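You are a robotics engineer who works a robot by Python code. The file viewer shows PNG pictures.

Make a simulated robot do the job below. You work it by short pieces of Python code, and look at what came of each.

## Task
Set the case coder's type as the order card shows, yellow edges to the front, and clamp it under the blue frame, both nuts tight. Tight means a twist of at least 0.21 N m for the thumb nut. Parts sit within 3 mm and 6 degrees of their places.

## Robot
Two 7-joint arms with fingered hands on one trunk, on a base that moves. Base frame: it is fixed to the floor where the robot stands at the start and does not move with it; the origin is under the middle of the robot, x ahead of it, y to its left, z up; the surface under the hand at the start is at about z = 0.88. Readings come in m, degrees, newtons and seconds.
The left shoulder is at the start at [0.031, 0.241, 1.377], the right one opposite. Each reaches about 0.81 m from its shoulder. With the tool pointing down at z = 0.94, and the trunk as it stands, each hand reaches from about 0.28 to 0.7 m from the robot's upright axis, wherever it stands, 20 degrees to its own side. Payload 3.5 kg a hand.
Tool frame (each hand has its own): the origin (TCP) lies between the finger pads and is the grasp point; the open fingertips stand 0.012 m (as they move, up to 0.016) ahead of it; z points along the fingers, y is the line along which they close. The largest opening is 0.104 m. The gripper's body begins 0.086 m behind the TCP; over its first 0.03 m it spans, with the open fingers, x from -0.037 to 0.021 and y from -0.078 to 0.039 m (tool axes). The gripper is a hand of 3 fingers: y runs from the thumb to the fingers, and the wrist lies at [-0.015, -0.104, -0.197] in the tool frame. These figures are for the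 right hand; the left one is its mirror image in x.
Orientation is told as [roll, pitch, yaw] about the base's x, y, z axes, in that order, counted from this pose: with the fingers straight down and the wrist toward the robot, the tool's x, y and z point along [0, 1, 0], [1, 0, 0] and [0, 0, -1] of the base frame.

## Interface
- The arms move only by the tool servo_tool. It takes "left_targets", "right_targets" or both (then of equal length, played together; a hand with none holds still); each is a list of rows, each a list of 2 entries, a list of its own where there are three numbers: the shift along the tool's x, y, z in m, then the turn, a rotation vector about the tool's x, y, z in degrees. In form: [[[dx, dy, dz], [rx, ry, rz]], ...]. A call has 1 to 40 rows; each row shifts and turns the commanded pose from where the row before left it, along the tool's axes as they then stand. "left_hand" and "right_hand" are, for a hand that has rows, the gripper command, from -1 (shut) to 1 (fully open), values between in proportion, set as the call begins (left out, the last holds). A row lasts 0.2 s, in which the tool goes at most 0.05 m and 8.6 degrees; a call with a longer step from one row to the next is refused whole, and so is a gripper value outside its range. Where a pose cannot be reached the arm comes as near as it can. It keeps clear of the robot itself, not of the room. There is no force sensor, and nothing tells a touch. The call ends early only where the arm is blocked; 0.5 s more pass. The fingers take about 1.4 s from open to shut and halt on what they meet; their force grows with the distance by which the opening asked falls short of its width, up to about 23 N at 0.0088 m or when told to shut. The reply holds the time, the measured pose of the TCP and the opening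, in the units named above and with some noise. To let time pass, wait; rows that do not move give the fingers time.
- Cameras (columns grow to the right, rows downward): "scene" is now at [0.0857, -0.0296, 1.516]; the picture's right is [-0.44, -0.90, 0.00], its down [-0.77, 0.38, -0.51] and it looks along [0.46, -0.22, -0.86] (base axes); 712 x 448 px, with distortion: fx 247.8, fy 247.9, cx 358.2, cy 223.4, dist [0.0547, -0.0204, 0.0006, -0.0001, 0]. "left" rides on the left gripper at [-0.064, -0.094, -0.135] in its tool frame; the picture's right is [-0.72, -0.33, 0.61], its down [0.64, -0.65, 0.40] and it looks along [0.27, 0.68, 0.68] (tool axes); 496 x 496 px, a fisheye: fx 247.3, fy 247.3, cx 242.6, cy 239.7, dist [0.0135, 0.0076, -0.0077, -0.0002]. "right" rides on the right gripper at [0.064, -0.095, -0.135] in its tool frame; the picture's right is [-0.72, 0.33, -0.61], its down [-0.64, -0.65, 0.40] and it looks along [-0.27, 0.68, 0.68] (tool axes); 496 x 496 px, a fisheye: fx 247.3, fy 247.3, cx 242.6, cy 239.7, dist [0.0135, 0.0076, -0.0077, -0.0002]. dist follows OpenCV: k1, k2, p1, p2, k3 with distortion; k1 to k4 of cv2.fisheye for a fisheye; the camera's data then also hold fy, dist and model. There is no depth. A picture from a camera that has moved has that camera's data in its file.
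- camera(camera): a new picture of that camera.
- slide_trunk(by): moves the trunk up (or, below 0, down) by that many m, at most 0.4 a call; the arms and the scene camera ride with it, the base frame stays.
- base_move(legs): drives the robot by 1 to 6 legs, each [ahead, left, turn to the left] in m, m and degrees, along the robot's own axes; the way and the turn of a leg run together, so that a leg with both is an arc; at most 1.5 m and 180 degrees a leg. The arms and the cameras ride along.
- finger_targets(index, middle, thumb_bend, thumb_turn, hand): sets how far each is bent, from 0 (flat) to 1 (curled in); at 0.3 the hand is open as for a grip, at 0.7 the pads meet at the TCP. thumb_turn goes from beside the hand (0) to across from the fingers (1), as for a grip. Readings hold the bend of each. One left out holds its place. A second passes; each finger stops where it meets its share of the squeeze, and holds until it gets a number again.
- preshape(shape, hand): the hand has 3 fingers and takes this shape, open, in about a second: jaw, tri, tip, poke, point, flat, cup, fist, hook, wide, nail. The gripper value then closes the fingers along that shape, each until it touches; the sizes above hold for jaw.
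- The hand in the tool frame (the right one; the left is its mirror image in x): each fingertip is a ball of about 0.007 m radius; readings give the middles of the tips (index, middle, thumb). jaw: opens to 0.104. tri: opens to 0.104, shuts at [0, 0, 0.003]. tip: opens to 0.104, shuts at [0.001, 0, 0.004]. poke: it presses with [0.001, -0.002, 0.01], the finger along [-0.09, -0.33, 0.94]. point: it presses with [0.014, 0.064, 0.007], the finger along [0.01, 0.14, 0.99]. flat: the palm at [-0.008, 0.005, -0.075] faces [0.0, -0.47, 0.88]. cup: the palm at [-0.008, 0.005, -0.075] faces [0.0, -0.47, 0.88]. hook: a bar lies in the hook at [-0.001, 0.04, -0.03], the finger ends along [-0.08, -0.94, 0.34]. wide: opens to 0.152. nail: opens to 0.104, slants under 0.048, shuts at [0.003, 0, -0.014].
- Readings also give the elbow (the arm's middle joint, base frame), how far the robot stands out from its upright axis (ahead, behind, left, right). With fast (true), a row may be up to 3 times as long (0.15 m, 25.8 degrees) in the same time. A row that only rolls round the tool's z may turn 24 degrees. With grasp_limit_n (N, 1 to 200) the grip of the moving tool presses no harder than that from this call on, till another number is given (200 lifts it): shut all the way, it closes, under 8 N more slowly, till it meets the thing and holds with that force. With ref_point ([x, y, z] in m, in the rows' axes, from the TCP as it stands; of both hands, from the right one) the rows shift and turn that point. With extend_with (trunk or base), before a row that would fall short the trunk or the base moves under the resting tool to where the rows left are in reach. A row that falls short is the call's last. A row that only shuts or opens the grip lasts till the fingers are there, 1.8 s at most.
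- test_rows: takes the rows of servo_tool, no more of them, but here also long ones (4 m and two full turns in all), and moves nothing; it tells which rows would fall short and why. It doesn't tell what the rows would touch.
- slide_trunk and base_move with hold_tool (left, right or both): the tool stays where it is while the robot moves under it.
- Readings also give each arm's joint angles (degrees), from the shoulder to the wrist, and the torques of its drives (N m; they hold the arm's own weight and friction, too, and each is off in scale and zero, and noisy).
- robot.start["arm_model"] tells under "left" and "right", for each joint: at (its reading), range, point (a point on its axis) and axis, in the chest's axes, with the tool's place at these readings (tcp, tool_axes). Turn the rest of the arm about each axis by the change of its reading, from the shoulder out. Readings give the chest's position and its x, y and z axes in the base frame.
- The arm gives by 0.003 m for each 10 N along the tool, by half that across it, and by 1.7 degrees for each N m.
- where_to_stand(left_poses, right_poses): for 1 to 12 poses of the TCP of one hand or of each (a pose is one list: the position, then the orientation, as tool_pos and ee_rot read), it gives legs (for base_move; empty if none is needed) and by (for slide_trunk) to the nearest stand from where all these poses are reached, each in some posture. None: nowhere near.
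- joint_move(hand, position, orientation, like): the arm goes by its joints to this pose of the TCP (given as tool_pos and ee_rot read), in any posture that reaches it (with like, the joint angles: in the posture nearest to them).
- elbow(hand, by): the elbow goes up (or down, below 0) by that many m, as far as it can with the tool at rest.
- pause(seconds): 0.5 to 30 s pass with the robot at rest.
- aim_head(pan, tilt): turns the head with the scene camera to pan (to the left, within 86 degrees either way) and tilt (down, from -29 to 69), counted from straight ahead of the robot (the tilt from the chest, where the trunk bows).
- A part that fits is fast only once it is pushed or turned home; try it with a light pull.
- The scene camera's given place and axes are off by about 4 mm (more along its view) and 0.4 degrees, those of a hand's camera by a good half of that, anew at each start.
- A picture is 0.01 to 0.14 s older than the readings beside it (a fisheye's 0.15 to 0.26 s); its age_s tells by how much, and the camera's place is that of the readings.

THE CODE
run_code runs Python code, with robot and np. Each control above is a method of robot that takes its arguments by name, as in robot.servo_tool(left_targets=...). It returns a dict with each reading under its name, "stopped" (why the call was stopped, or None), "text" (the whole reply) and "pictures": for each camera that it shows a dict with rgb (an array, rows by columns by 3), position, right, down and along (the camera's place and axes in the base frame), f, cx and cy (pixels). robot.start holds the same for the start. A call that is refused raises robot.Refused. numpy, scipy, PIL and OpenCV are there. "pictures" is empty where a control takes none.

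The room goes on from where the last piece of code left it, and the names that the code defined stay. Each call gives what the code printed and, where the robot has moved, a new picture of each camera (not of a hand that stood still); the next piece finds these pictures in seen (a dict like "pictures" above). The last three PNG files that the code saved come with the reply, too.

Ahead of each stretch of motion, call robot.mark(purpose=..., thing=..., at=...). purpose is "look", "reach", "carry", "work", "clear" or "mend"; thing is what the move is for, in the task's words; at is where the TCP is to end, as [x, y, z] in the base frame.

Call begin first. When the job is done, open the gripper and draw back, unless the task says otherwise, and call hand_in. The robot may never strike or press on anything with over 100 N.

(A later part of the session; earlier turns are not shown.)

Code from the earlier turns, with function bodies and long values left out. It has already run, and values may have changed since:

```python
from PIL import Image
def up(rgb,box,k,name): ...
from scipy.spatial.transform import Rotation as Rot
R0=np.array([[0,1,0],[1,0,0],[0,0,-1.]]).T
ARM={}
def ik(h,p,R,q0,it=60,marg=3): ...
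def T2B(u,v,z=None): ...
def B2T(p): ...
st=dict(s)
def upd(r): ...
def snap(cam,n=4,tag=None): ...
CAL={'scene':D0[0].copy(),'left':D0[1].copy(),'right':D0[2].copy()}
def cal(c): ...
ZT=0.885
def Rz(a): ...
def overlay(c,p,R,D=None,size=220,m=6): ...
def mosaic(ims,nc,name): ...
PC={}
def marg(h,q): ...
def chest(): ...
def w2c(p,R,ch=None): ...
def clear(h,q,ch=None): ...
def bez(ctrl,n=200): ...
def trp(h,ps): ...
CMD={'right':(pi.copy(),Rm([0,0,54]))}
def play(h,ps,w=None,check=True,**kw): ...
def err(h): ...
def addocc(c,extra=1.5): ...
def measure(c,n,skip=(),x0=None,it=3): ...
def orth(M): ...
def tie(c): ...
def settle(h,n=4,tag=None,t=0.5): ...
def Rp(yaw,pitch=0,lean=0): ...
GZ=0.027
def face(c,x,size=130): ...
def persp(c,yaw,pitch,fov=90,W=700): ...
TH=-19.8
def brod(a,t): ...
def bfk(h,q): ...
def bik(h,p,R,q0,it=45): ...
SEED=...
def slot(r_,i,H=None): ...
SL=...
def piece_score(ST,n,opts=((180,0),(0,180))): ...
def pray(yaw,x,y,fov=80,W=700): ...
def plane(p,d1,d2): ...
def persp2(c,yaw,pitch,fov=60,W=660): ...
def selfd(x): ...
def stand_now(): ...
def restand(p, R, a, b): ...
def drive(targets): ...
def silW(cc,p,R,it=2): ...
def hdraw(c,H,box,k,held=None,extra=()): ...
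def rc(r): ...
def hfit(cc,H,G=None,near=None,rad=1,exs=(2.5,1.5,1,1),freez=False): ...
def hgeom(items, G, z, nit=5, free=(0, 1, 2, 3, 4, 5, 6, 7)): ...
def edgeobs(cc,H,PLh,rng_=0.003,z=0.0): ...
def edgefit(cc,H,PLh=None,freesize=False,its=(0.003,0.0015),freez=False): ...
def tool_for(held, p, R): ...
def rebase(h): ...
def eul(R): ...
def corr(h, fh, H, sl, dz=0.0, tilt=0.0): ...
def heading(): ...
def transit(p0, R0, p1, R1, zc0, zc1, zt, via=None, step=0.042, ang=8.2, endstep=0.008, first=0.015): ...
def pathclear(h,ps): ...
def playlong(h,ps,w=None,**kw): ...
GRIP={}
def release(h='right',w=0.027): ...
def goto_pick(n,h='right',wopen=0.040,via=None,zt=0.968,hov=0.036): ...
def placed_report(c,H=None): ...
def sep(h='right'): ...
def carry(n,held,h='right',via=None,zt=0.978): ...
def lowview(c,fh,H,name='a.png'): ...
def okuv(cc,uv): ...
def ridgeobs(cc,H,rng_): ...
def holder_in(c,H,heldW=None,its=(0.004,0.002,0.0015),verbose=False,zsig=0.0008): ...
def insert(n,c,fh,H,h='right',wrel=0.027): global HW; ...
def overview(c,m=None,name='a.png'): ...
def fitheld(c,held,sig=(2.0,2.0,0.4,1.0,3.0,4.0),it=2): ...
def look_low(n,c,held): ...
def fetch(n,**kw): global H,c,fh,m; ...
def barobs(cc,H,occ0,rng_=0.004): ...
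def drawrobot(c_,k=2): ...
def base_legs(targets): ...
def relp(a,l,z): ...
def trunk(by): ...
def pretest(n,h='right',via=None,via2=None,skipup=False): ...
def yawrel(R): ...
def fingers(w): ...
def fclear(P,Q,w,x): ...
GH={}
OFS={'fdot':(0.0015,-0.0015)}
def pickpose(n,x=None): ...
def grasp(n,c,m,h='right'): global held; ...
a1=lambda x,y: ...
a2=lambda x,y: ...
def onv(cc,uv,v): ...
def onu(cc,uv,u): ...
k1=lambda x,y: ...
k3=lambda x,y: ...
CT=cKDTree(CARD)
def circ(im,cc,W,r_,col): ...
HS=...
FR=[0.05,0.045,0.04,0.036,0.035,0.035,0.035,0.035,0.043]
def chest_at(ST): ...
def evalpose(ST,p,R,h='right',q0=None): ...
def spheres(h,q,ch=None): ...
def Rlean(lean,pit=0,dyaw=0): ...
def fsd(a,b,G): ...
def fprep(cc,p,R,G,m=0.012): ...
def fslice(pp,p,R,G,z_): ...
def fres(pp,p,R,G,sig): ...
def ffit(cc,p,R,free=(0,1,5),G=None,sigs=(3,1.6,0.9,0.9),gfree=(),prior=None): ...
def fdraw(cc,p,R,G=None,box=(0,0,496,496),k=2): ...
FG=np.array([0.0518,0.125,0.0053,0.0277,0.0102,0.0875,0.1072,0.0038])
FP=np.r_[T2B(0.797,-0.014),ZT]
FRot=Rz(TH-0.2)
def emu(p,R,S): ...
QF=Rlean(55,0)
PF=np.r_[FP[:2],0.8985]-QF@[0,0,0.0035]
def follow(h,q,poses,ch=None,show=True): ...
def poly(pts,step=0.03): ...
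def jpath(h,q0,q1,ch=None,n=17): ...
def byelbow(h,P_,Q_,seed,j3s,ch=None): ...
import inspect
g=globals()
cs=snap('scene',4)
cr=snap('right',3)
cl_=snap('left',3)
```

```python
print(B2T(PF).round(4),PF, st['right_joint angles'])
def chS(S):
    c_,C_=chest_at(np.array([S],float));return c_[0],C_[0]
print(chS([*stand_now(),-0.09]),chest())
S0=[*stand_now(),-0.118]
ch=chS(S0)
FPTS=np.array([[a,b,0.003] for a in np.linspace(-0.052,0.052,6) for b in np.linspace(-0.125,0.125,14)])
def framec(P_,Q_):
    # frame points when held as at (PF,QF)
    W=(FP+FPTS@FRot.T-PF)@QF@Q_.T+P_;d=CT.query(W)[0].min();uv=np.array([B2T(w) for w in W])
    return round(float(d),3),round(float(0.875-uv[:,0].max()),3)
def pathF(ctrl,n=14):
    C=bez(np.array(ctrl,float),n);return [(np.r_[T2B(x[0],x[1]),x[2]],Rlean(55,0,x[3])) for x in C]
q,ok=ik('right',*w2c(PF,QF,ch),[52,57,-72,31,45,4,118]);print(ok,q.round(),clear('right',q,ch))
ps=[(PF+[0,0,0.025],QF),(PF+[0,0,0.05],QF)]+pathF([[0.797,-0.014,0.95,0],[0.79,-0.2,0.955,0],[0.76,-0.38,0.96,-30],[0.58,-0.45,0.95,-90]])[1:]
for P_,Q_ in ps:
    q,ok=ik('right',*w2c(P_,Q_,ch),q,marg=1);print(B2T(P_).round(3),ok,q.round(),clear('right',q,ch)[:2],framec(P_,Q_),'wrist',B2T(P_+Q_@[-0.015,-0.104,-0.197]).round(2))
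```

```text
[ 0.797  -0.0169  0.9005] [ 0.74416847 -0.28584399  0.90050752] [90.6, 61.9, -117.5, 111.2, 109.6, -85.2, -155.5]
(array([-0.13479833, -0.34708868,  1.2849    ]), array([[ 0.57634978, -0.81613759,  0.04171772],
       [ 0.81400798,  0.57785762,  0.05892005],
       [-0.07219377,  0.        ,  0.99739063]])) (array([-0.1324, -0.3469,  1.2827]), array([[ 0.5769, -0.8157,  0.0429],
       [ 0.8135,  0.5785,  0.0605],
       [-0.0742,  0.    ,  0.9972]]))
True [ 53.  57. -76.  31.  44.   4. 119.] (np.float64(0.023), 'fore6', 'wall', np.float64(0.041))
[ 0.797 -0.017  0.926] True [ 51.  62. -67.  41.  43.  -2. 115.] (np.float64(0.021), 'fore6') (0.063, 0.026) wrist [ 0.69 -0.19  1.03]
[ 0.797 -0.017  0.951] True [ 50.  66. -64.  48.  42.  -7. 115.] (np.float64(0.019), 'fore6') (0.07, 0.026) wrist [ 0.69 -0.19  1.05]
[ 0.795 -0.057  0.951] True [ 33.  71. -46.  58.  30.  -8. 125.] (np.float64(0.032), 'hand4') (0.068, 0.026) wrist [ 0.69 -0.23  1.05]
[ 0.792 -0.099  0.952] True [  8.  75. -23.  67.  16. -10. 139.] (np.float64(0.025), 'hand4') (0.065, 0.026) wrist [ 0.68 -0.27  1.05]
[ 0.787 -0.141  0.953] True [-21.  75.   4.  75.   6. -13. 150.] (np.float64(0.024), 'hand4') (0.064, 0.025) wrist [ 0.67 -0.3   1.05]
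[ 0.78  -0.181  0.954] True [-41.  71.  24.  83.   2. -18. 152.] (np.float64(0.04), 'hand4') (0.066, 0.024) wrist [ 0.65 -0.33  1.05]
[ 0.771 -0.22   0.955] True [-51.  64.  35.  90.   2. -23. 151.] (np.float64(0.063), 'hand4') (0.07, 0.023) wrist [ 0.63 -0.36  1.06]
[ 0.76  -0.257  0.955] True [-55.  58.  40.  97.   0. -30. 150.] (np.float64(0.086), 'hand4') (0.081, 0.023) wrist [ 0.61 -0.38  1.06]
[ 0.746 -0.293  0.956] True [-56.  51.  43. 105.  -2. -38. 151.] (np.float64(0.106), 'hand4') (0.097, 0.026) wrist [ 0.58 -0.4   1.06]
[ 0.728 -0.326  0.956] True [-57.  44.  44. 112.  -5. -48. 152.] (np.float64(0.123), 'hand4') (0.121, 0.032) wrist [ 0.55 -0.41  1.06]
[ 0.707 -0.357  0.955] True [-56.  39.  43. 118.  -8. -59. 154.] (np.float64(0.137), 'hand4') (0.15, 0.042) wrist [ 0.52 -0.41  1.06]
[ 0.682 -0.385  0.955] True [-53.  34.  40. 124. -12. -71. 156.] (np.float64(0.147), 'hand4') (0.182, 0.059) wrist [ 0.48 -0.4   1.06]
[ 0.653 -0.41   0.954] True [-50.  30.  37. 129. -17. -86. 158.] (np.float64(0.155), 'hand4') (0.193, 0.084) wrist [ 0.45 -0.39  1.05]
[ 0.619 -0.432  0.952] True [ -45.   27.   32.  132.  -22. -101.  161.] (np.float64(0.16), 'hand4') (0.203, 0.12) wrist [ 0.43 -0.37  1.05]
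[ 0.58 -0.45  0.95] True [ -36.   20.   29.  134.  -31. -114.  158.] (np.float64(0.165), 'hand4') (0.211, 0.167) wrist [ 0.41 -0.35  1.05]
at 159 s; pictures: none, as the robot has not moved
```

```python
p,R=CMD['right'];q0=np.array(st['right_joint angles'],float)
ch0=chest()
qs_l={}
for zl in (0.97,1.0):
    ql=q0.copy()
    for z in np.linspace(p[2],zl,4): ql,ok=ik('right',*w2c(np.r_[p[:2],z],R,ch0),ql,marg=1)
    print(zl,ok,ql.round());qs_l[zl]=ql
qg,_=ik('right',*w2c(PF,QF,ch),[52,57,-72,31,45,4,118])
# posture with the trunk lowered first or afterwards
res=[]
for (u,v,z,dy,ln) in [(u,v,z,dy,ln) for u,v in[(0.78,-0.22),(0.76,-0.28),(0.73,-0.32),(0.68,-0.34),(0.62,-0.34),(0.68,-0.40)] for z in(0.97,1.02) for dy in(0,-25,-50) for ln in(55,30)]:
    C=bez(np.array([[0.797,-0.017,0.95,0,55],[0.79,min(-0.15,(v-0.017)/2)-0.03,0.955,0,55],[u,v,z,dy,ln]]),12);q=qg.copy();mg=99;cl=9;good=True
    for x in [np.r_[0.797,-0.017,0.925,0,55]]+list(C):
        q,ok=ik('right',*w2c(np.r_[T2B(x[0],x[1]),x[2]],Rlean(x[4],0,x[3]),ch),q,marg=1);good&=ok;mg=min(mg,marg('right',q));cl=min(cl,clear('right',q,ch)[0])
    if not good: continue
    # joint move from the lifted pose, trunk already low
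    ql=qs_l[0.97].copy();ql,_=ik('right',*w2c(np.r_[p[:2],0.97],R,ch),ql,marg=1)
    j=jpath('right',ql,q,ch);res.append((min(j['card'],j['low']-0.925),(u,v,z,dy,ln),q.round().tolist(),round(mg),cl,j))
res.sort(key=lambda r:-r[0])
for r_ in res[:16]: print(r_)
```

```text
0.97 True [  96.   65. -116.  115.  113.  -91. -153.]
1.0 True [ 100.   66. -114.  117.  116.  -94. -151.]
(0.002, (0.62, -0.34, 1.02, 0, 55), [-65.0, 23.0, 65.0, 122.0, 70.0, -24.0, 62.0], 1, np.float64(0.017), {'L': 0.8, 'dev': 0.21, 'card': 0.002, 'wall': 0.218, 'low': 0.932})
(-0.0050000000000000044, (0.62, -0.34, 1.02, 0, 30), [-65.0, 33.0, 72.0, 130.0, 51.0, -55.0, 75.0], 1, np.float64(0.015), {'L': 0.63, 'dev': 0.15, 'card': 0.021, 'wall': 0.218, 'low': 0.92})
(-0.009, (0.68, -0.4, 1.02, 0, 55), [-65.0, 27.0, 70.0, 104.0, 106.0, -28.0, 26.0], 1, np.float64(0.019), {'L': 0.86, 'dev': 0.2, 'card': -0.009, 'wall': 0.158, 'low': 0.922})
(-0.011, (0.68, -0.34, 1.02, 0, 55), [-65.0, 33.0, 66.0, 109.0, 84.0, -22.0, 52.0], 1, np.float64(0.019), {'L': 0.78, 'dev': 0.19, 'card': -0.011, 'wall': 0.158, 'low': 0.916})
(-0.02100000000000002, (0.68, -0.4, 1.02, 0, 30), [-65.0, 33.0, 77.0, 113.0, 66.0, -50.0, 55.0], 1, np.float64(0.019), {'L': 0.73, 'dev': 0.15, 'card': -0.009, 'wall': 0.158, 'low': 0.904})
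(-0.02300000000000002, (0.68, -0.34, 1.02, 0, 30), [-65.0, 41.0, 73.0, 116.0, 56.0, -51.0, 70.0], 1, np.float64(0.019), {'L': 0.64, 'dev': 0.13, 'card': -0.015, 'wall': 0.158, 'low': 0.902})
(-0.026000000000000023, (0.73, -0.32, 1.02, 0, 55), [-65.0, 44.0, 64.0, 98.0, 92.0, -19.0, 47.0], 1, np.float64(0.019), {'L': 0.75, 'dev': 0.16, 'card': -0.006, 'wall': 0.108, 'low': 0.899})
(-0.027000000000000024, (0.62, -0.34, 1.02, -25, 30), [-65.0, 40.0, 66.0, 139.0, 29.0, -77.0, 114.0], 1, np.float64(0.011), {'L': 0.51, 'dev': 0.1, 'card': 0.026, 'wall': 0.229, 'low': 0.898})
(-0.028000000000000025, (0.78, -0.22, 1.02, -50, 30), [-2.0, 88.0, -4.0, 90.0, 41.0, -83.0, 143.0], 1, np.float64(-0.012), {'L': 0.47, 'dev': 0.07, 'card': -0.022, 'wall': 0.082, 'low': 0.897})
(-0.028000000000000025, (0.62, -0.34, 1.02, -25, 55), [-65.0, 24.0, 56.0, 138.0, 6.0, -46.0, 132.0], 1, np.float64(0.014), {'L': 0.72, 'dev': 0.18, 'card': 0.02, 'wall': 0.234, 'low': 0.897})
(-0.03400000000000003, (0.62, -0.34, 0.97, 0, 55), [-65.0, 26.0, 55.0, 117.0, 67.0, -14.0, 61.0], 1, np.float64(0.019), {'L': 0.79, 'dev': 0.22, 'card': -0.006, 'wall': 0.218, 'low': 0.891})
(-0.03700000000000003, (0.68, -0.4, 1.02, -25, 55), [-65.0, 23.0, 65.0, 123.0, 25.0, -32.0, 114.0], 1, np.float64(0.019), {'L': 0.84, 'dev': 0.2, 'card': -0.005, 'wall': 0.174, 'low': 0.888})
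(-0.03700000000000003, (0.68, -0.4, 1.02, -25, 30), [-65.0, 35.0, 73.0, 125.0, 38.0, -65.0, 98.0], 1, np.float64(0.019), {'L': 0.66, 'dev': 0.12, 'card': 0.009, 'wall': 0.169, 'low': 0.888})
(-0.038000000000000034, (0.73, -0.32, 1.02, 0, 30), [-65.0, 51.0, 72.0, 104.0, 60.0, -47.0, 68.0], 1, np.float64(0.019), {'L': 0.62, 'dev': 0.13, 'card': -0.017, 'wall': 0.108, 'low': 0.887})
(-0.038000000000000034, (0.62, -0.34, 1.02, -50, 30), [-63.0, 56.0, 60.0, 138.0, 28.0, -104.0, 146.0], 1, np.float64(0.004), {'L': 0.39, 'dev': 0.07, 'card': 0.05, 'wall': 0.242, 'low': 0.887})
(-0.040000000000000036, (0.68, -0.34, 1.02, -25, 30), [-65.0, 46.0, 68.0, 125.0, 33.0, -70.0, 110.0], 1, np.float64(0.015), {'L': 0.55, 'dev': 0.1, 'card': 0.007, 'wall': 0.169, 'low': 0.885})
at 159 s; pictures: none, as the robot has not moved
```

```python
import time
def Ryl(yaw,lean,pit=0): return Rp(TH+yaw,pit,lean)   # yaw rel. table
print(np.abs(Ryl(0,55)-Rlean(55)).max(),np.abs(Ryl(0,-55)-Rlean(55)).max())
p,R=CMD['right'];y0=yawrel(R)+heading()-TH;print(y0,eul(Ryl(y0,-16).T@R))
def spheresB(h,q,ch):
    c_,Cx=ch;P,Q,pts,_=bfk(h,q);P=P@Cx.T+c_;Q=Cx@Q;pts=pts@Cx.T+c_;sx=np.array([1 if h=='right' else -1,1,1])
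    X=[pts[:,1]+(pts[:,3]-pts[:,1])*t for t in np.linspace(0,1,5)]+[pts[:,3]+(pts[:,5]-pts[:,3])*t for t in np.linspace(0,1,9)]
    hs=list(HS)+[([0,0.04,-0.035],0.012),([0,0.025,-0.004],0.01),([0,-0.038,-0.05],0.015),([0,-0.025,-0.004],0.01)]
    X+=[P+Q@(np.array(v)*sx) for v,_ in hs];r_=np.array([0.06]*5+list(FR)+[r for _,r in hs]);return np.stack(X,1),r_
def stepik(h,q,p,R,it=3):
    lo,hi=ARM[h]['rng'].T
    for k in range(it):
        P,Q,pts,axs=bfk(h,q);e=np.c_[p-P,0.3*Rot.from_matrix(R@Q.transpose(0,2,1)).as_rotvec()]
        J=np.concatenate([np.cross(axs,P[:,None]-pts),0.3*axs],2).transpose(0,2,1)
        dq=np.degrees((J.transpose(0,2,1)@np.linalg.solve(J@J.transpose(0,2,1)+5e-5*np.eye(6),e[...,None]))[...,0]);dq*=np.minimum(1,20/(np.abs(dq).max(1,keepdims=True)+1e-9));q=q+dq
    return q,np.linalg.norm(e,axis=1)
def RB(yaw,lean,pit=None):
    pit=np.zeros_like(yaw) if pit is None else pit
    return Rot.from_euler('z',(yaw+TH)[:,None],degrees=True).as_matrix()@R0@Rot.from_euler('xy',np.c_[pit,lean],degrees=True).as_matrix()
print(np.abs(RB(np.array([10.]),np.array([20.]),np.array([5.]))[0]-Ryl(10,20,5)).max())
```

```text
0.0 1.6383040885779834
267.6101386123103 [ 0.39 -0.21 -0.11]
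0.0
at 159 s; pictures: none, as the robot has not moved
```

```python
def bern(n,m):
    from scipy.special import comb
    t=np.linspace(0,1,m)[:,None];k=np.arange(n)[None];return comb(n-1,k)*t**k*(1-t)**(n-1-k)
def simpath(X,q0,ch,h='right',zmin=0.95):
    # X: N x M x 6 (u,v,z,yaw,lean,pitch)
    N,M,_=X.shape;q=np.broadcast_to(q0,(N,7)).copy();c_,Cx=ch;lo,hi=ARM[h]['rng'].T;mg=np.full(N,99.);cl=np.full(N,9.);sf=np.full(N,9.);er=np.zeros(N);L=np.zeros(N);QS=[];low=np.full(N,9.)
    for i in range(M):
        x=X[:,i];P=np.c_[T2B(x[:,0],x[:,1]).T,x[:,2]];Q=RB(x[:,3],x[:,4],x[:,5]);qn,e=stepik(h,q,(P-c_)@Cx,Cx.T@Q);L+=np.abs(qn-q).max(1);q=qn;QS.append(q)
        er=np.maximum(er,e);mg=np.minimum(mg,np.minimum(q-lo,hi-q).min(1));S,r_=spheresB(h,q,ch)
        cl=np.minimum(cl,(CT.query(S[:,5:].reshape(-1,3),workers=-1)[0].reshape(N,-1)-r_[5:]).min(1));low=np.minimum(low,(S[...,2]-r_).min(1))
        uu=S[...,:2]@Rz(TH)[:2,:2];cl=np.minimum(cl,(0.88-uu[...,0]-r_).min(1))
        sf=np.minimum(sf,(selfd(((S[:,7:]-c_)@Cx).reshape(-1,3)).reshape(N,-1)-r_[7:]).min(1))
    return dict(q=q,mg=mg,cl=cl,sf=sf,er=er,L=L,QS=np.stack(QS,1),low=low)
def cem(cost,x0,sd,N=160,it=18,seed=0):
    rg=np.random.default_rng(seed);mu=np.array(x0,float);sd=np.array(sd,float);best=(1e9,None)
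    for k in range(it):
        Z=mu+sd*rg.standard_normal((N,)+mu.shape);Z[0]=mu
        if best[1] is not None: Z[1]=best[1]
        c_=cost(Z);o=np.argsort(c_)[:N//8]
        if c_[o[0]]<best[0]: best=(c_[o[0]],Z[o[0]].copy())
        mu=Z[o].mean(0);sd=0.6*Z[o].std(0)+0.4*sd
    return best
print(T2B(1.,0.),Rz(TH)[:2,0])
uv0=B2T(p[:2]);xs=np.array([uv0[0],uv0[1],0.97,y0,-16,0]);xe=np.array([0.795,-0.09,0.985,0,55,0]);Bm=bern(6,44)
ql=qs_l[0.97]
def mk(Z): return Bm@np.concatenate([np.broadcast_to(xs,(len(Z),1,6)),Z,np.broadcast_to(xe,(len(Z),1,6))],1)
def cost(Z):
    X=mk(Z);r=simpath(X,ql,ch0);d=np.diff(X,axis=1);T=np.maximum(np.linalg.norm(d[...,:3],axis=2)/0.042,np.linalg.norm(d[...,3:],axis=2)/8.2).sum(1);Ln=np.linalg.norm(d[...,:3],axis=2).sum(1)
    sing=np.abs(r['QS'][...,1]).max(1)
    return T*0.3+Ln*10+r['L']*0.01+np.maximum(0,0.03-r['cl'])*1500+np.maximum(0,12-r['mg'])*2+np.maximum(0,0.03-r['sf'])*1000+np.maximum(0,r['er']-0.003)*2000+np.maximum(0,0.952-r['low'])*1500+np.maximum(0,sing-76)*1.5+np.maximum(0,r['q'][:,1]-80)
t0=time.time()
Z0=np.array([[0.37,-0.24,0.99,170,0,0],[0.45,-0.3,1.0,60,0,0],[0.68,-0.36,1.0,-60,10,0],[0.8,-0.25,0.99,-30,40,0]])
bst=cem(cost,Z0,np.tile([0.05,0.06,0.03,40,20,12],(4,1)),N=120,it=16);print(time.time()-t0,bst[0]);print(bst[1].round(3))
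X=mk(bst[1][None]);r=simpath(X,ql,ch0);print({k:r[k].round(3) for k in('mg','cl','sf','er','L','low')})
for i in range(0,44,3): print(X[0,i].round(2),r['QS'][0,i].round())
print(r['q'].round())
```

```text
[ 0.94088077 -0.33873792] [ 0.94088077 -0.33873792]
14.115391969680786 62.202645829209665
[[  0.423  -0.281   0.988 183.7    15.366   3.029]
 [  0.557  -0.27    0.991 214.974  27.427  17.933]
 [  0.723  -0.323   1.026  13.169  26.38    8.271]
 [  0.846  -0.15    0.964  -2.412  12.699  17.786]]
{'mg': array([16.436]), 'cl': array([0.014]), 'sf': array([0.2]), 'er': array([0.]), 'L': array([231.359]), 'low': array([0.964])}
[  0.35  -0.22   0.97 267.61 -16.     0.  ] [  96.   64. -116.  115.  113.  -91. -153.]
[  0.38  -0.24   0.98 242.85  -5.98   1.52] [  99.   75. -117.  118.  112.  -87. -132.]
[  0.41  -0.25   0.98 223.42   2.29   3.58] [ 101.   81. -117.  117.  111.  -87. -117.]
[  0.45  -0.26   0.99 205.14   8.91   5.73] [ 102.   85. -117.  112.  112.  -89. -106.]
[  0.49  -0.27   0.99 185.52  14.03   7.7 ] [ 103.   88. -116.  102.  114.  -90.  -97.]
[  0.54  -0.27   0.99 163.42  17.8    9.32] [ 103.   89. -116.   89.  119.  -89.  -89.]
[  0.58  -0.27   1.   138.79  20.44  10.54] [ 102.   88. -117.   74.  126.  -87.  -80.]
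[  0.63  -0.26   1.   112.45  22.19  11.35] [ 100.   87. -118.   59.  134.  -83.  -70.]
[ 0.67 -0.25  1.   85.78 23.39 11.76] [  98.   86. -119.   49.  143.  -75.  -56.]
[ 0.71 -0.24  0.99 60.45 24.46 11.8 ] [  97.   87. -120.   48.  146.  -63.  -39.]
[ 0.75 -0.21  0.99 38.17 25.92 11.44] [  97.   88. -121.   51.  144.  -48.  -17.]
[ 0.78 -0.19  0.99 20.42 28.41 10.56] [  97.   86. -123.   53.  138.  -35.    5.]
[ 0.8  -0.16  0.98  8.15 32.68  8.95] [  97.   83. -126.   54.  133.  -24.   24.]
[ 0.8  -0.13  0.98  1.58 39.64  6.25] [  96.   80. -130.   56.  132.  -11.   38.]
[ 0.8  -0.1   0.98 -0.16 50.38  1.93] [  86.   79. -123.   61.  134.    5.   43.]
[[  81.   79. -118.   63.  132.   11.   47.]]
at 159 s; pictures: none, as the robot has not moved
```

```python
def cost(Z):
    X=mk(Z);r=simpath(X,ql,ch0);d=np.diff(X,axis=1);T=np.maximum(np.linalg.norm(d[...,:3],axis=2)/0.042,np.linalg.norm(d[...,3:],axis=2)/8.2).sum(1);Ln=np.linalg.norm(d[...,:3],axis=2).sum(1)
    return T*0.3+Ln*10+r['L']*0.01+np.maximum(0,0.03-r['cl'])*1500+np.maximum(0,12-r['mg'])*2+np.maximum(0,0.03-r['sf'])*1000+np.maximum(0,r['er']-0.003)*2000+np.maximum(0,0.952-r['low'])*1500+np.maximum(0,r['q'][:,0]-50)*0.1+np.maximum(0,30-r['QS'][...,3].min(1))
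xe=np.array([0.795,-0.075,0.985,0,55,0])
b2_=cem(cost,bst[1],np.tile([0.04,0.04,0.02,30,15,10],(4,1)),N=160,it=30,seed=1);print(b2_[0]);print(b2_[1].round(3))
X=mk(b2_[1][None]);r=simpath(X,ql,ch0);print({k:r[k].round(3) for k in('mg','cl','sf','er','L','low')})
for i in list(range(0,44,3))+[43]: print(X[0,i].round(2),r['QS'][0,i].round(),clear('right',r['QS'][0,i],ch0))
q=r['q'][0]
ps=[(np.r_[T2B(0.796,v_),z_],QF) for v_,z_ in[(-0.07,0.955),(-0.04,0.95),(-0.017,0.935),(-0.017,0.92)]]+[(PF,QF),(PF+[0,0,0.025],QF),(PF+[0,0,0.05],QF)]+pathF([[0.797,-0.014,0.95,0],[0.79,-0.2,0.955,0],[0.76,-0.38,0.96,-30],[0.58,-0.45,0.95,-90]])[1:]
for P_,Q_ in ps:
    q,ok=ik('right',*w2c(P_,Q_,ch),q,marg=1);print(B2T(P_).round(3),ok,q.round(),clear('right',q,ch)[:2])
```

```text
41.01995565729455
[[  0.432  -0.263   0.966 133.268   2.039  -8.254]
 [  0.583  -0.235   0.962 158.08   18.737   9.507]
 [  0.622  -0.311   1.003   2.865  39.152 -18.968]
 [  0.837  -0.193   0.96    6.382  26.566   9.832]]
{'mg': array([15.887]), 'cl': array([0.015]), 'sf': array([0.202]), 'er': array([0.001]), 'L': array([275.691]), 'low': array([0.961])}
[  0.35  -0.22   0.97 267.61 -16.     0.  ] [  96.   64. -116.  115.  113.  -91. -153.] (np.float64(0.116), 'hand4', 'wall', np.float64(0.307))
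[  0.38  -0.23   0.97 227.42  -9.76  -1.84] [  97.   78. -116.  113.  119.  -82. -131.] (np.float64(0.07), 'hand4', 'wall', np.float64(0.297))
[  0.42  -0.24   0.97 196.88  -3.61  -2.34] [  97.   88. -116.  110.  123.  -76. -114.] (np.float64(0.082), 'fore8', 'wall', np.float64(0.301))
[  0.45  -0.25   0.97 171.67   2.41  -2.33] [  97.   94. -116.  105.  125.  -72. -100.] (np.float64(0.056), 'fore8', 'wall', np.float64(0.279))
[  0.49  -0.25   0.97 148.94   8.22  -2.26] [  97.   98. -116.   98.  129.  -69.  -87.] (np.float64(0.054), 'fore8', 'wall', np.float64(0.238))
[  0.53  -0.25   0.97 127.05  13.67  -2.33] [  97.  101. -116.   91.  134.  -65.  -77.] (np.float64(0.042), 'hand2', 'wall', np.float64(0.202))
[  0.57  -0.25   0.97 105.37  18.66  -2.53] [  97.  103. -117.   86.  140.  -59.  -66.] (np.float64(0.015), 'hand3', 'wall', np.float64(0.177))
[ 0.6  -0.25  0.98 83.98 23.1  -2.7 ] [  96.  106. -118.   83.  144.  -50.  -54.] (np.float64(0.035), 'hand3', 'wall', np.float64(0.166))
[ 0.64 -0.25  0.98 63.51 26.95 -2.65] [  95.  108. -118.   83.  147.  -38.  -41.] (np.float64(0.073), 'hand3', 'wall', np.float64(0.165))
[ 0.68 -0.23  0.98 44.87 30.29 -2.22] [  91.  107. -117.   83.  148.  -25.  -27.] (np.float64(0.099), 'hand2', 'wall', np.float64(0.147))
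[ 0.72 -0.22  0.98 29.   33.3  -1.33] [  82.  103. -112.   82.  147.  -13.  -10.] (np.float64(0.077), 'hand4', 'wall', np.float64(0.111))
[ 0.75 -0.19  0.98 16.66 36.33 -0.06] [ 62.  97. -96.  78. 140.  -5.  12.] (np.float64(0.042), 'hand4', 'wall', np.float64(0.081))
[ 0.78 -0.16  0.98  8.2  39.9   1.25] [ 32.  91. -64.  71. 106.  -4.  54.] (np.float64(0.019), 'hand4', 'wall', np.float64(0.056))
[ 0.8  -0.13  0.98  3.29 44.77  1.93] [ 35.  84. -60.  64.  86.  -7.  74.] (np.float64(0.018), 'hand4', 'wall', np.float64(0.04))
[ 0.8  -0.09  0.98  0.71 51.91  0.95] [ 29.  77. -47.  60.  53.  -7. 104.] (np.float64(0.019), 'hand4', 'wall', np.float64(0.039))
[ 0.8  -0.08  0.98  0.   55.    0.  ] [ 22.  73. -33.  61.  38.  -9. 114.] (np.float64(0.015), 'hand4', 'wall', np.float64(0.043))
[ 0.796 -0.07   0.955] True [ 24.  72. -35.  60.  40.  -9. 112.] (np.float64(0.031), 'hand4')
[ 0.796 -0.04   0.95 ] True [ 36.  68. -44.  53.  45.  -9. 106.] (np.float64(0.034), 'hand4')
[ 0.796 -0.017  0.935] True [ 45.  62. -54.  44.  52.  -6.  99.] (np.float64(0.021), 'fore6')
[ 0.796 -0.017  0.92 ] True [ 48.  61. -61.  40.  57.  -3.  98.] (np.float64(0.022), 'fore6')
[ 0.797 -0.017  0.901] True [ 56.  57. -83.  31.  61.   5. 107.] (np.float64(0.022), 'fore5')
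[ 0.797 -0.017  0.926] True [ 49.  61. -62.  41.  56.  -3.  99.] (np.float64(0.021), 'fore6')
[ 0.797 -0.017  0.951] True [ 46.  65. -54.  48.  50.  -8. 101.] (np.float64(0.019), 'fore6')
[ 0.795 -0.057  0.951] True [ 29.  70. -38.  58.  37. -10. 114.] (np.float64(0.032), 'hand4')
[ 0.792 -0.099  0.952] True [  5.  73. -17.  67.  24. -11. 127.] (np.float64(0.025), 'hand4')
[ 0.787 -0.141  0.953] True [-20.  72.   7.  75.  15. -14. 137.] (np.float64(0.024), 'hand4')
[ 0.78  -0.181  0.954] True [-37.  68.  25.  83.  11. -18. 139.] (np.float64(0.04), 'hand4')
[ 0.771 -0.22   0.955] True [-45.  61.  35.  90.   9. -24. 138.] (np.float64(0.063), 'hand4')
[ 0.76  -0.257  0.955] True [-48.  53.  40.  97.   6. -30. 138.] (np.float64(0.086), 'hand4')
[ 0.746 -0.293  0.956] True [-49.  46.  43. 105.   2. -38. 139.] (np.float64(0.106), 'hand4')
[ 0.728 -0.326  0.956] True [-49.  39.  45. 112.  -2. -47. 141.] (np.float64(0.123), 'hand4')
[ 0.707 -0.357  0.955] True [-48.  33.  44. 118.  -7. -57. 143.] (np.float64(0.137), 'hand4')
[ 0.682 -0.385  0.955] True [-46.  27.  43. 124. -13. -69. 145.] (np.float64(0.147), 'hand4')
[ 0.653 -0.41   0.954] True [-42.  22.  40. 129. -20. -82. 148.] (np.float64(0.155), 'hand4')
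[ 0.619 -0.432  0.952] True [-38.  18.  35. 132. -27. -96. 150.] (np.float64(0.16), 'hand4')
[ 0.58 -0.45  0.95] True [ -33.   14.   31.  134.  -36. -110.  152.] (np.float64(0.165), 'hand4')
at 159 s; pictures: none, as the robot has not moved
```

```python
for chx,nm in((ch0,'now'),(ch,'low')):
    for dv in(0,0.005):
        q,ok=ik('right',*w2c(PF+np.r_[T2B(dv,dv),0],QF,chx),[52,57,-72,31,45,4,118]);print(nm,dv,ok,q.round(),clear('right',q,chx))
xe=np.array([0.797,-0.075,0.955,0,55,0]);ql,_=ik('right',*w2c(np.r_[p[:2],0.97],R,ch),qs_l[0.97],marg=1);print(ql.round())
def cost(Z):
    X=mk(Z);r=simpath(X,ql,ch);d=np.diff(X,axis=1);T=np.maximum(np.linalg.norm(d[...,:3],axis=2)/0.042,np.linalg.norm(d[...,3:],axis=2)/8.2).sum(1);Ln=np.linalg.norm(d[...,:3],axis=2).sum(1)
    r2=simpath(X,ql2,ch)
    return T*0.3+Ln*10+r['L']*0.01+sum(np.maximum(0,0.031-r_['cl'])*1500+np.maximum(0,12-r_['mg'])*2+np.maximum(0,r_['er']-0.003)*2000 for r_ in(r,r2))+np.maximum(0,0.943-r['low'])*1500+np.maximum(0,0.965-X[:,:30,2].min(1))*1500+np.maximum(0,30-r['QS'][...,3].min(1))
ql2=byelbow('right',np.r_[p[:2],0.97],R,ql,[-124],ch)[0];print(ql2.round())
Z0=b2_[1].copy();Z0[:,1]-=0.02;Z0[2,1]-=0.02;Z0[3,2]-=0.02
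b3_=cem(cost,Z0,np.tile([0.03,0.03,0.015,25,12,8],(4,1)),N=128,it=22,seed=2);print(b3_[0]);print(b3_[1].round(3))
X=mk(b3_[1][None])
for q_ in(ql,ql2):
    r=simpath(X,q_,ch);print({k:r[k].round(3) for k in('mg','cl','sf','er','L','low')})
    for i in list(range(0,44,4))+[43]: print(X[0,i].round(2),r['QS'][0,i].round(),clear('right',r['QS'][0,i],ch)[:2])
```

```text
now 0 False [ 56.  46. -93.  11.  41.  13. 136.] (np.float64(0.007), 'fore5', 'wall', np.float64(0.044))
now 0.005 False [ 56.  46. -95.  11.  44.  13. 136.] (np.float64(0.004), 'fore5', 'wall', np.float64(0.044))
low 0 True [ 53.  57. -76.  31.  44.   4. 119.] (np.float64(0.023), 'fore6', 'wall', np.float64(0.041))
low 0.005 True [ 59.  53. -92.  23.  44.   9. 131.] (np.float64(0.012), 'fore5', 'wall', np.float64(0.036))
[ 100.   67. -114.  118.  116.  -94. -151.]
[ 108.   65. -124.  118.  118.  -91. -153.]
19.140070752161968
[[  0.442  -0.299   0.978 135.632   1.178 -10.013]
 [  0.601  -0.262   0.964 179.846  17.538  15.885]
 [  0.598  -0.342   1.007  10.317  28.288 -17.822]
 [  0.801  -0.269   0.934  -8.655  38.577  18.19 ]]
{'mg': array([20.509]), 'cl': array([0.031]), 'sf': array([0.202]), 'er': array([0.]), 'L': array([199.465]), 'low': array([0.943])}
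[  0.35  -0.22   0.97 267.61 -16.     0.  ] [ 100.   67. -114.  117.  116.  -94. -151.] (np.float64(0.116), 'hand4')
[  0.4   -0.25   0.97 218.61  -8.12  -2.24] [ 102.   87. -115.  116.  121.  -87. -124.] (np.float64(0.075), 'hand4')
[  0.45  -0.26   0.97 184.96  -0.55  -1.8 ] [ 103.   98. -114.  110.  122.  -83. -105.] (np.float64(0.069), 'fore8')
[  0.5   -0.28   0.97 156.7    6.58  -0.75] [ 102.  104. -112.  102.  124.  -80.  -89.] (np.float64(0.067), 'fore8')
[  0.54  -0.28   0.98 128.56  13.25   0.02] [ 102.  107. -112.   92.  128.  -75.  -74.] (np.float64(0.058), 'hand3')
[ 0.59 -0.29  0.98 98.96 19.5   0.5 ] [ 101.  110. -112.   85.  132.  -67.  -57.] (np.float64(0.048), 'hand3')
[ 0.63 -0.28  0.97 68.92 25.42  1.05] [ 100.  113. -113.   83.  135.  -53.  -38.] (np.float64(0.086), 'hand3')
[ 0.68 -0.27  0.97 41.04 31.17  2.09] [  95.  114. -114.   85.  135.  -34.  -16.] (np.float64(0.125), 'fing')
[ 0.72 -0.24  0.96 18.52 36.94  3.64] [  86.  109. -113.   84.  135.  -15.    7.] (np.float64(0.096), 'hand4')
[ 0.76 -0.2   0.96  4.01 42.98  4.95] [  72.   99. -106.   79.  137.   -3.   25.] (np.float64(0.054), 'hand4')
[ 0.79 -0.14  0.95 -1.31 49.55  4.1 ] [  66.   87. -100.   68.  137.    3.   35.] (np.float64(0.031), 'hand4')
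[ 0.8  -0.08  0.96  0.   55.    0.  ] [ 67.  78. -99.  60. 138.   8.  36.] (np.float64(0.032), 'hand4')
{'mg': array([18.968]), 'cl': array([0.031]), 'sf': array([0.202]), 'er': array([0.001]), 'L': array([237.584]), 'low': array([0.943])}
[  0.35  -0.22   0.97 267.61 -16.     0.  ] [ 108.   65. -124.  117.  118.  -91. -153.] (np.float64(0.116), 'hand4')
[  0.4   -0.25   0.97 218.61  -8.12  -2.24] [ 112.   87. -126.  116.  121.  -86. -124.] (np.float64(0.075), 'hand4')
[  0.45  -0.26   0.97 184.96  -0.55  -1.8 ] [ 114.   99. -123.  110.  121.  -85. -104.] (np.float64(0.069), 'fore8')
[  0.5   -0.28   0.97 156.7    6.58  -0.75] [ 114.  105. -121.  102.  121.  -83.  -87.] (np.float64(0.067), 'fore8')
[  0.54  -0.28   0.98 128.56  13.25   0.02] [ 114.  108. -119.   92.  123.  -79.  -72.] (np.float64(0.058), 'hand3')
[ 0.59 -0.29  0.98 98.96 19.5   0.5 ] [ 113.  112. -118.   85.  126.  -71.  -54.] (np.float64(0.048), 'hand3')
[ 0.63 -0.28  0.97 68.92 25.42  1.05] [ 111.  115. -117.   83.  126.  -57.  -33.] (np.float64(0.086), 'hand3')
[ 0.68 -0.27  0.97 41.04 31.17  2.09] [ 107.  116. -118.   85.  124.  -39.   -9.] (np.float64(0.125), 'fing')
[ 0.72 -0.24  0.96 18.52 36.94  3.64] [  99.  111. -119.   84.  120.  -19.   17.] (np.float64(0.096), 'hand4')
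[ 0.76 -0.2   0.96  4.01 42.98  4.95] [  83.   99. -114.   79.  116.   -4.   43.] (np.float64(0.054), 'hand4')
[ 0.79 -0.14  0.95 -1.31 49.55  4.1 ] [  67.   87. -100.   68.  133.    3.   38.] (np.float64(0.032), 'hand4')
[ 0.8  -0.08  0.96  0.   55.    0.  ] [  68.   78. -101.   60.  137.    9.   38.] (np.float64(0.032), 'hand4')
at 159 s; pictures: none, as the robot has not moved
```

```python
p,R=CMD['right']
robot.mark(purpose='reach',thing='blue frame',at=PF.tolist())
play('right',[(np.r_[p[:2],p[2]+0.012],R),(np.r_[p[:2],p[2]+0.030],R),(np.r_[p[:2],0.972],R)])
keep=CMD['right']
r=upd(robot.slide_trunk(by=-0.028,hold_tool='right'));print(r['text'][:200]);print(err('right'),st['right_joint angles'],st['chest position'],st['trunk travel left (down, up)'],ch[0])
rebase('right');rebase('left') if 'left' in CMD else None
def resample(X,p0,step=0.04,ang=8.2,endstep=0.015,first=0.02):
    P=np.c_[T2B(X[:,0],X[:,1]).T,X[:,2]];Q=Rot.from_matrix(RB(X[:,3],X[:,4],X[:,5]));dl=np.linalg.norm(np.diff(P,axis=0),axis=1);da=np.degrees((Q[1:]*Q[:-1].inv()).magnitude());cl=np.cumsum(dl)
    lim=np.minimum(step,np.minimum(first+cl*0.6,endstep*0.75+(cl[-1]-cl)*0.6));S=np.r_[0,np.cumsum(np.maximum(dl/lim,da/ang)+1e-9)];n=int(np.ceil(S[-1]))
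    Y=np.stack([np.interp(np.arange(1,n+1)/n*S[-1],S,X[:,i]) for i in range(6)],1);return [(np.r_[T2B(y[0],y[1]),y[2]],Ryl(*y[3:])) for y in Y]
p,R=CMD['right'];xs=np.r_[B2T(p[:2]),p[2],y0,-16,0]
Xd=bez(np.vstack([xs,b3_[1],xe]),400);psA=resample(Xd,p,ang=8.3);print(len(psA))
print(trp('right',psA[:40]))
tail=[(np.r_[T2B(0.797,-0.035),0.945],QF),(PF+[0,0,0.02],QF),(PF,QF),(PF+[0,0,0.05],QF)]
psT=resample(Xd,p,step=0.1,ang=14,endstep=1,first=1);print(len(psT),trp('right',psT+tail))
print(pathclear('right',psA+tail))
```

```text
clock: 161.5
left_tool_pos: [-0.3058, 0.1704, 1.0126]
left_ee_rot: [0.0, 0.1, 22.7]
left_width: 0.1038
left_shape: jaw
left_bend: [0.3, 0.3, 0.3, 0.97]
left_fingertips: [[-0.0056, 0.0583, 0.0029], [0.
(array([-0.8,  0.9,  0.2]), array([ 0.27, -0.13,  0.19])) [100.2, 67.1, -113.7, 118.8, 115.5, -94.0, -150.4] [-0.1292, -0.3421, 1.2556] [-0.35, 0.404] [-0.13201537 -0.34315816  1.25578   ]
37
every row is in reach
21 every row is in reach
(0.013, 'fore6', 'cam-trunk', 0.34)
at 161 s; pictures: scene, right, left
```

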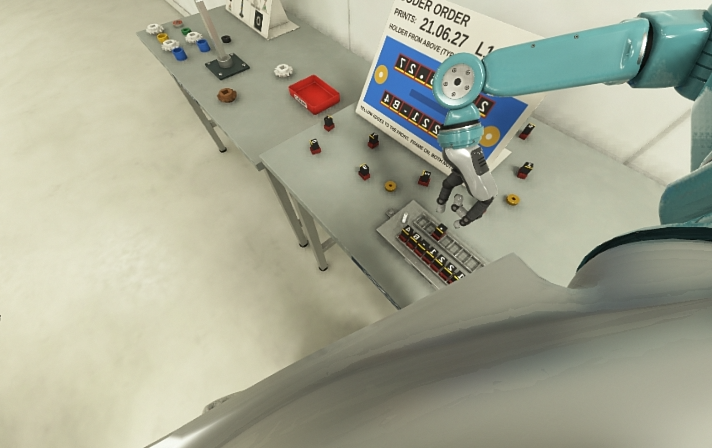

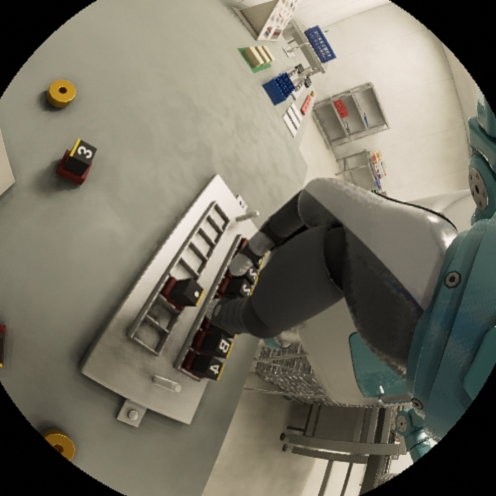

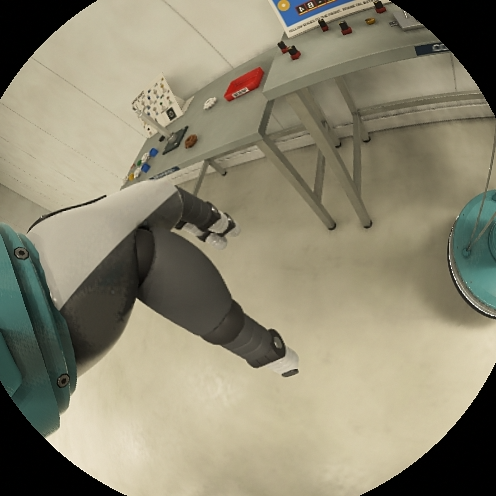

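```python
r,cl=playlong('right',psA,w=0.032)
cF=settle('right',4,'frame1');print(err('right'),cF['q'],clear('right',np.array(cF['q'])),B2T(np.array(st['right_elbow'])[:2]),st['right_elbow'])
Image.fromarray(fdraw(cal(cF),FP,FRot)).save('a.png')
```

```text
(array([-0.7,  0.2, -0.4]), array([-0.5 ,  0.08, -0.  ])) [63.6, 78.8, -93.8, 61.8, 148.1, 8.2, 24.5] (np.float64(0.03), 'hand4', 'wall', np.float64(0.042)) [ 0.52935893 -0.41555324] [0.3573, -0.5703, 1.2039]
at 170 s; pictures: scene, right, a.png
```

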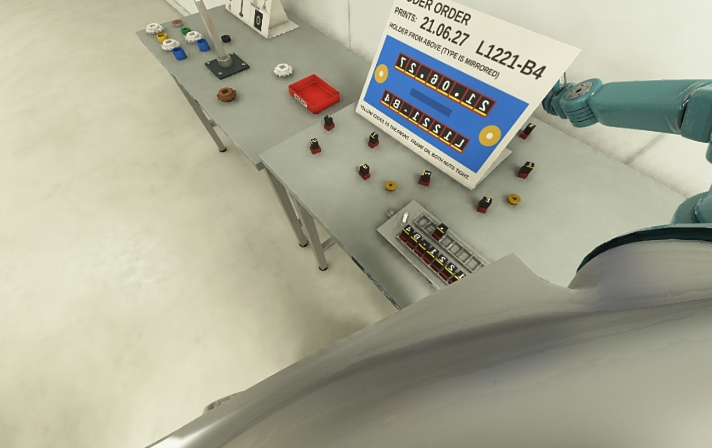

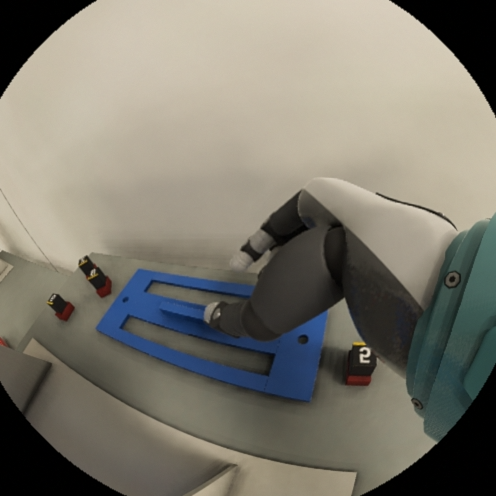

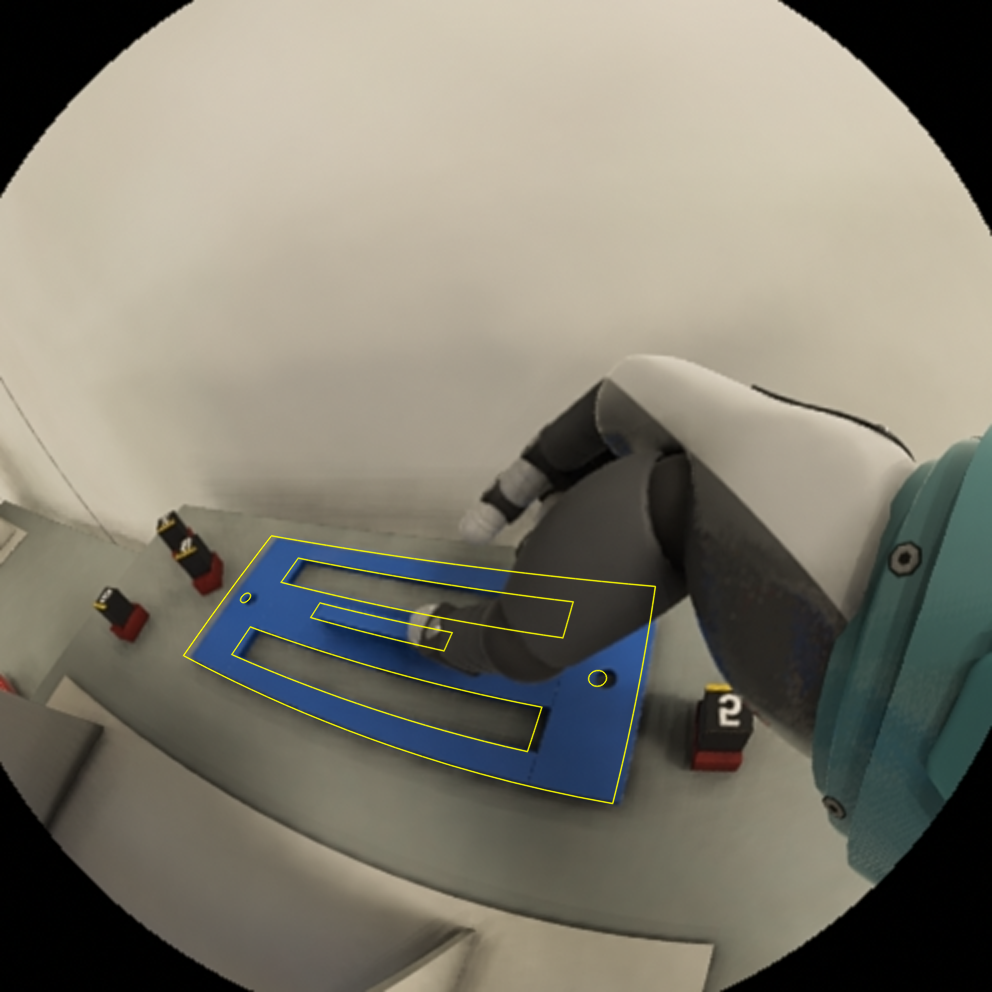

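```python
c8=snap('right',16,'frame1b');c8['tp'],c8['tR']=cF['tp'],cF['tR'];c8['tips']=cF['tips'];addocc(tie(c8));cc=cal(c8)
p1,R1,G1,e=ffit(cc,FP,FRot);print(B2T(p1[:2]).round(4),eul(Rz(TH).T@R1),e,(p1-FP)*1e3)
p2,R2,G2,e=ffit(cc,p1,R1,gfree=(0,1,2,3,4,5,6,7),sigs=(1.2,0.9));print(B2T(p2[:2]).round(4),eul(Rz(TH).T@R2),G2.round(4),e)
Image.fromarray(fdraw(cc,p1,R1,box=(80,250,340,420),k=4)).save('a.png')
up(c8['rgb'],(35,245,125,330),10,'b.png')
```

```text
[ 0.7976 -0.0178] [ 0.    0.   -0.27] 6.1294021644363275 [-0.76452164 -3.76398843  0.        ]
[ 0.7971 -0.019 ] [ 0.    0.   -0.32] [0.0511 0.1229 0.0058 0.0274 0.0101 0.0866 0.1059 0.004 ] 5.094463747778992
at 170 s; pictures: a.png, b.png
```

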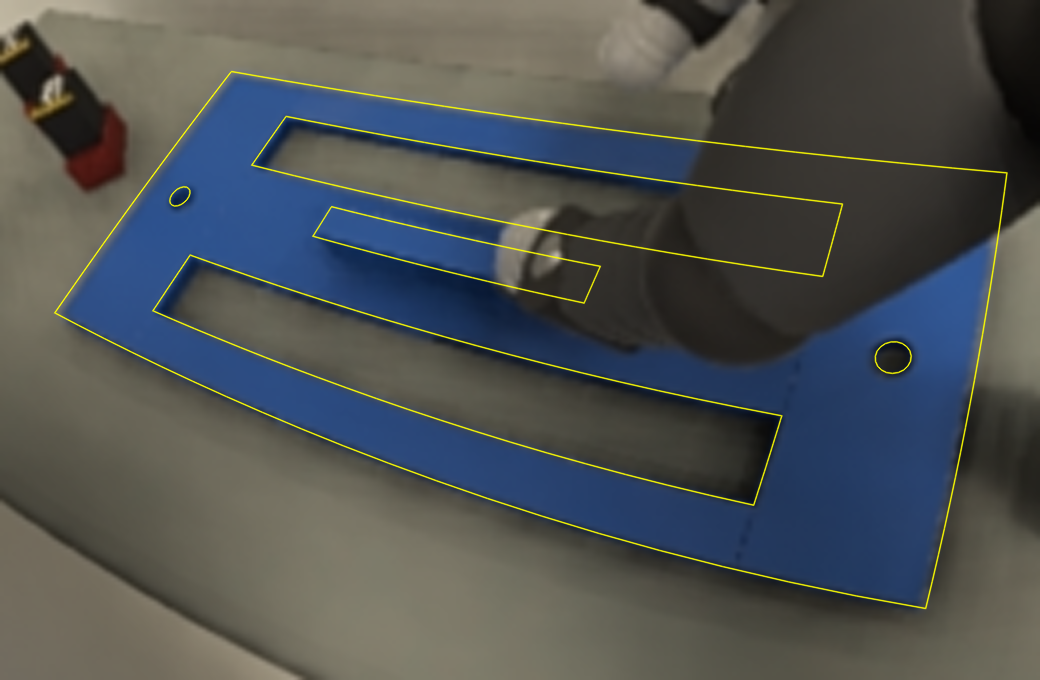

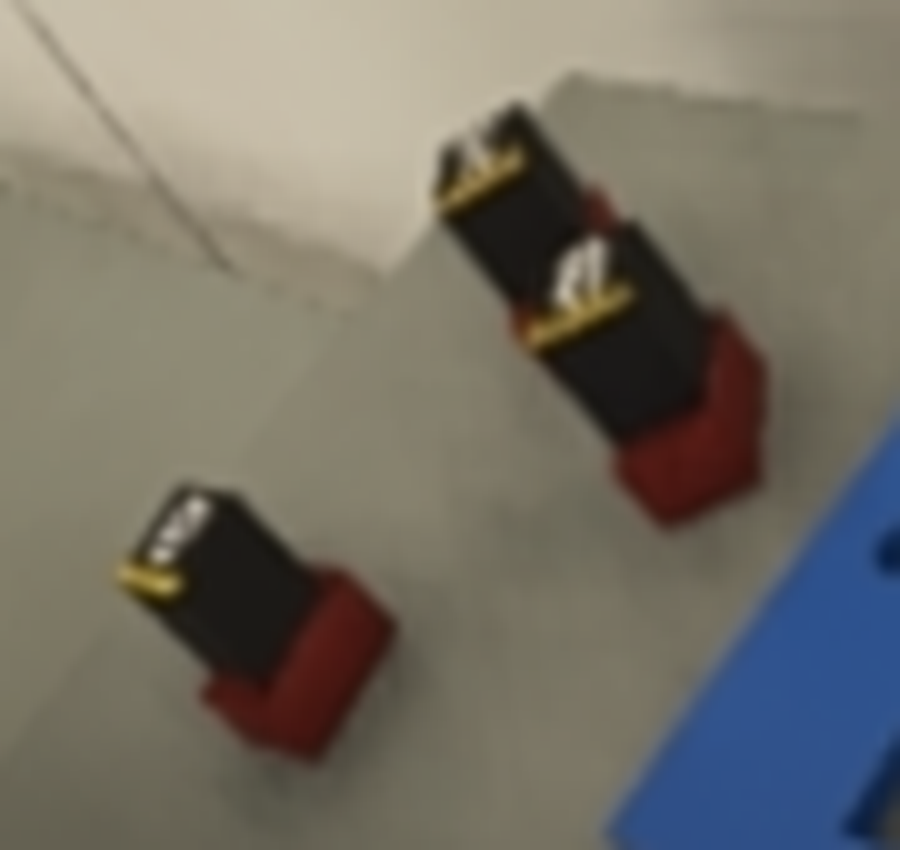

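```python
FP,FRot=p1.copy(),R1.copy()
init={'hA':(0.746,0.19,180),'hB':(0.805,0.146,235),'hC':(0.82,0.205,240)}
for k,(u,v,y) in init.items(): PC[k]=np.r_[T2B(u,v),ZT,y+TH]
def meas_multi(c,n,dy=(-20,0,20),skip=()):
    best=None
    for d in dy:
        x0=PC[n].copy();x0[3]+=d;m=measure(c,n,skip=skip,x0=x0)
        if best is None or m['e']<best['e']: best=m
    return best
ims=[]
for rep in range(2):
    ims=[];fs=[]
    for k in('hB','hA','hC'):
        m_=meas_multi(c8,k,skip=('hC',) if k=='hB' else (),dy=(-20,0,20) if rep==0 else (0,));PC[k]=m_['x'];print(k,B2T(m_['x'][:2]).round(4),round(m_['x'][3]-TH,1),round(m_['e'],1))
        ims.append(overlay(m_['cc'],m_['x'][:3],Rz(m_['x'][3]),size=300));fs.append(face(c8,m_['x'],300))
mosaic(ims+fs,3,'a.png')
```

```text
hB [0.8056 0.1414] 226.7 14.6
hA [0.7475 0.1861] 187.1 4.3
hC [0.8217 0.1897] 232.9 6.1
hB [0.8056 0.1414] 226.7 14.6
hA [0.7475 0.1861] 187.1 4.3
hC [0.8217 0.1897] 232.8 6.1
at 170 s; pictures: a.png
```

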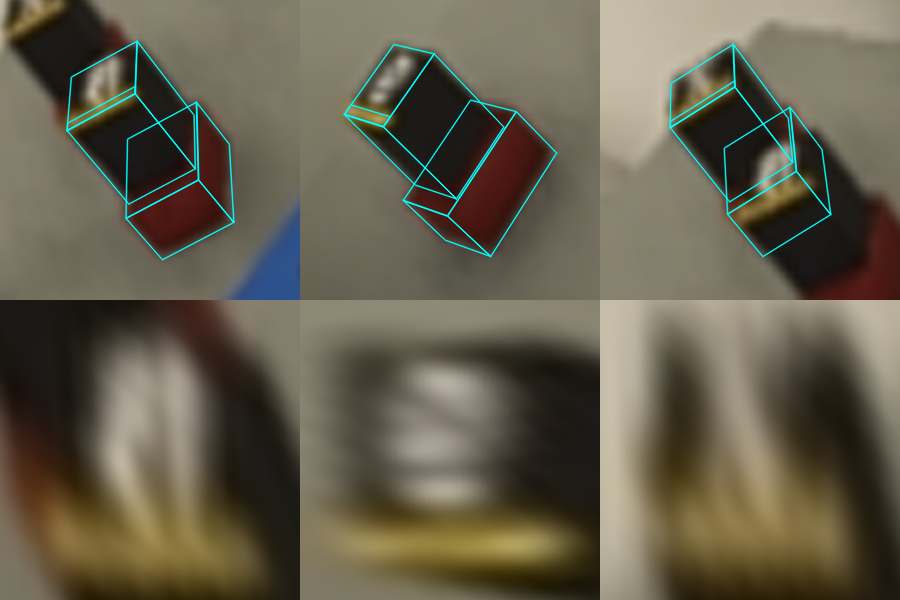

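```python
p3,R3,_,e=ffit(cc,FP,FRot,free=(0,1,2,5),sigs=(1.2,0.9));print(B2T(p3[:2]).round(4),p3[2],e)
QF=Rlean(55,0,-0.3);PF=np.r_[FP[:2],0.8985]-QF@[0,0,0.0035]
p,R=CMD['right'];Ph=PF+[0,0,0.013]
C=bez([p,np.r_[(0.3*p+0.7*Ph)[:2],0.945],Ph],50);ps=[(C[i],QF) for i in(14,30,42,49)]
print(follow('right',np.array(st['right_joint angles']),ps+[(PF,QF)])[-1].round(),trp('right',ps+[(PF+[0,0,-0.003],QF)]))
```

```text
[ 0.7984 -0.0169] 0.8829126718937387 5.184285049250626
[ 0.797 -0.055  0.948] True [ 64.  75. -94.  57. 149.   8.  25.] (np.float64(0.036), 'hand4') elbow [ 0.53 -0.4   1.19]
[ 0.797 -0.037  0.935] True [ 61.  70. -90.  51. 146.   7.  27.] (np.float64(0.035), 'fore6') elbow [ 0.52 -0.38  1.18]
[ 0.797 -0.026  0.922] True [ 57.  65. -83.  45. 140.   5.  28.] (np.float64(0.027), 'fore6') elbow [ 0.52 -0.36  1.16]
[ 0.798 -0.021  0.914] True [ 53.  62. -76.  41. 136.   3.  28.] (np.float64(0.025), 'fore6') elbow [ 0.51 -0.36  1.15]
[ 0.798 -0.021  0.901] True [ 47.  58. -61.  36. 128.  -1.  25.] (np.float64(0.024), 'hand4') elbow [ 0.5  -0.35  1.13]
[ 47.  58. -61.  36. 128.  -1.  25.] every row is in reach
at 170 s; pictures: scene
```

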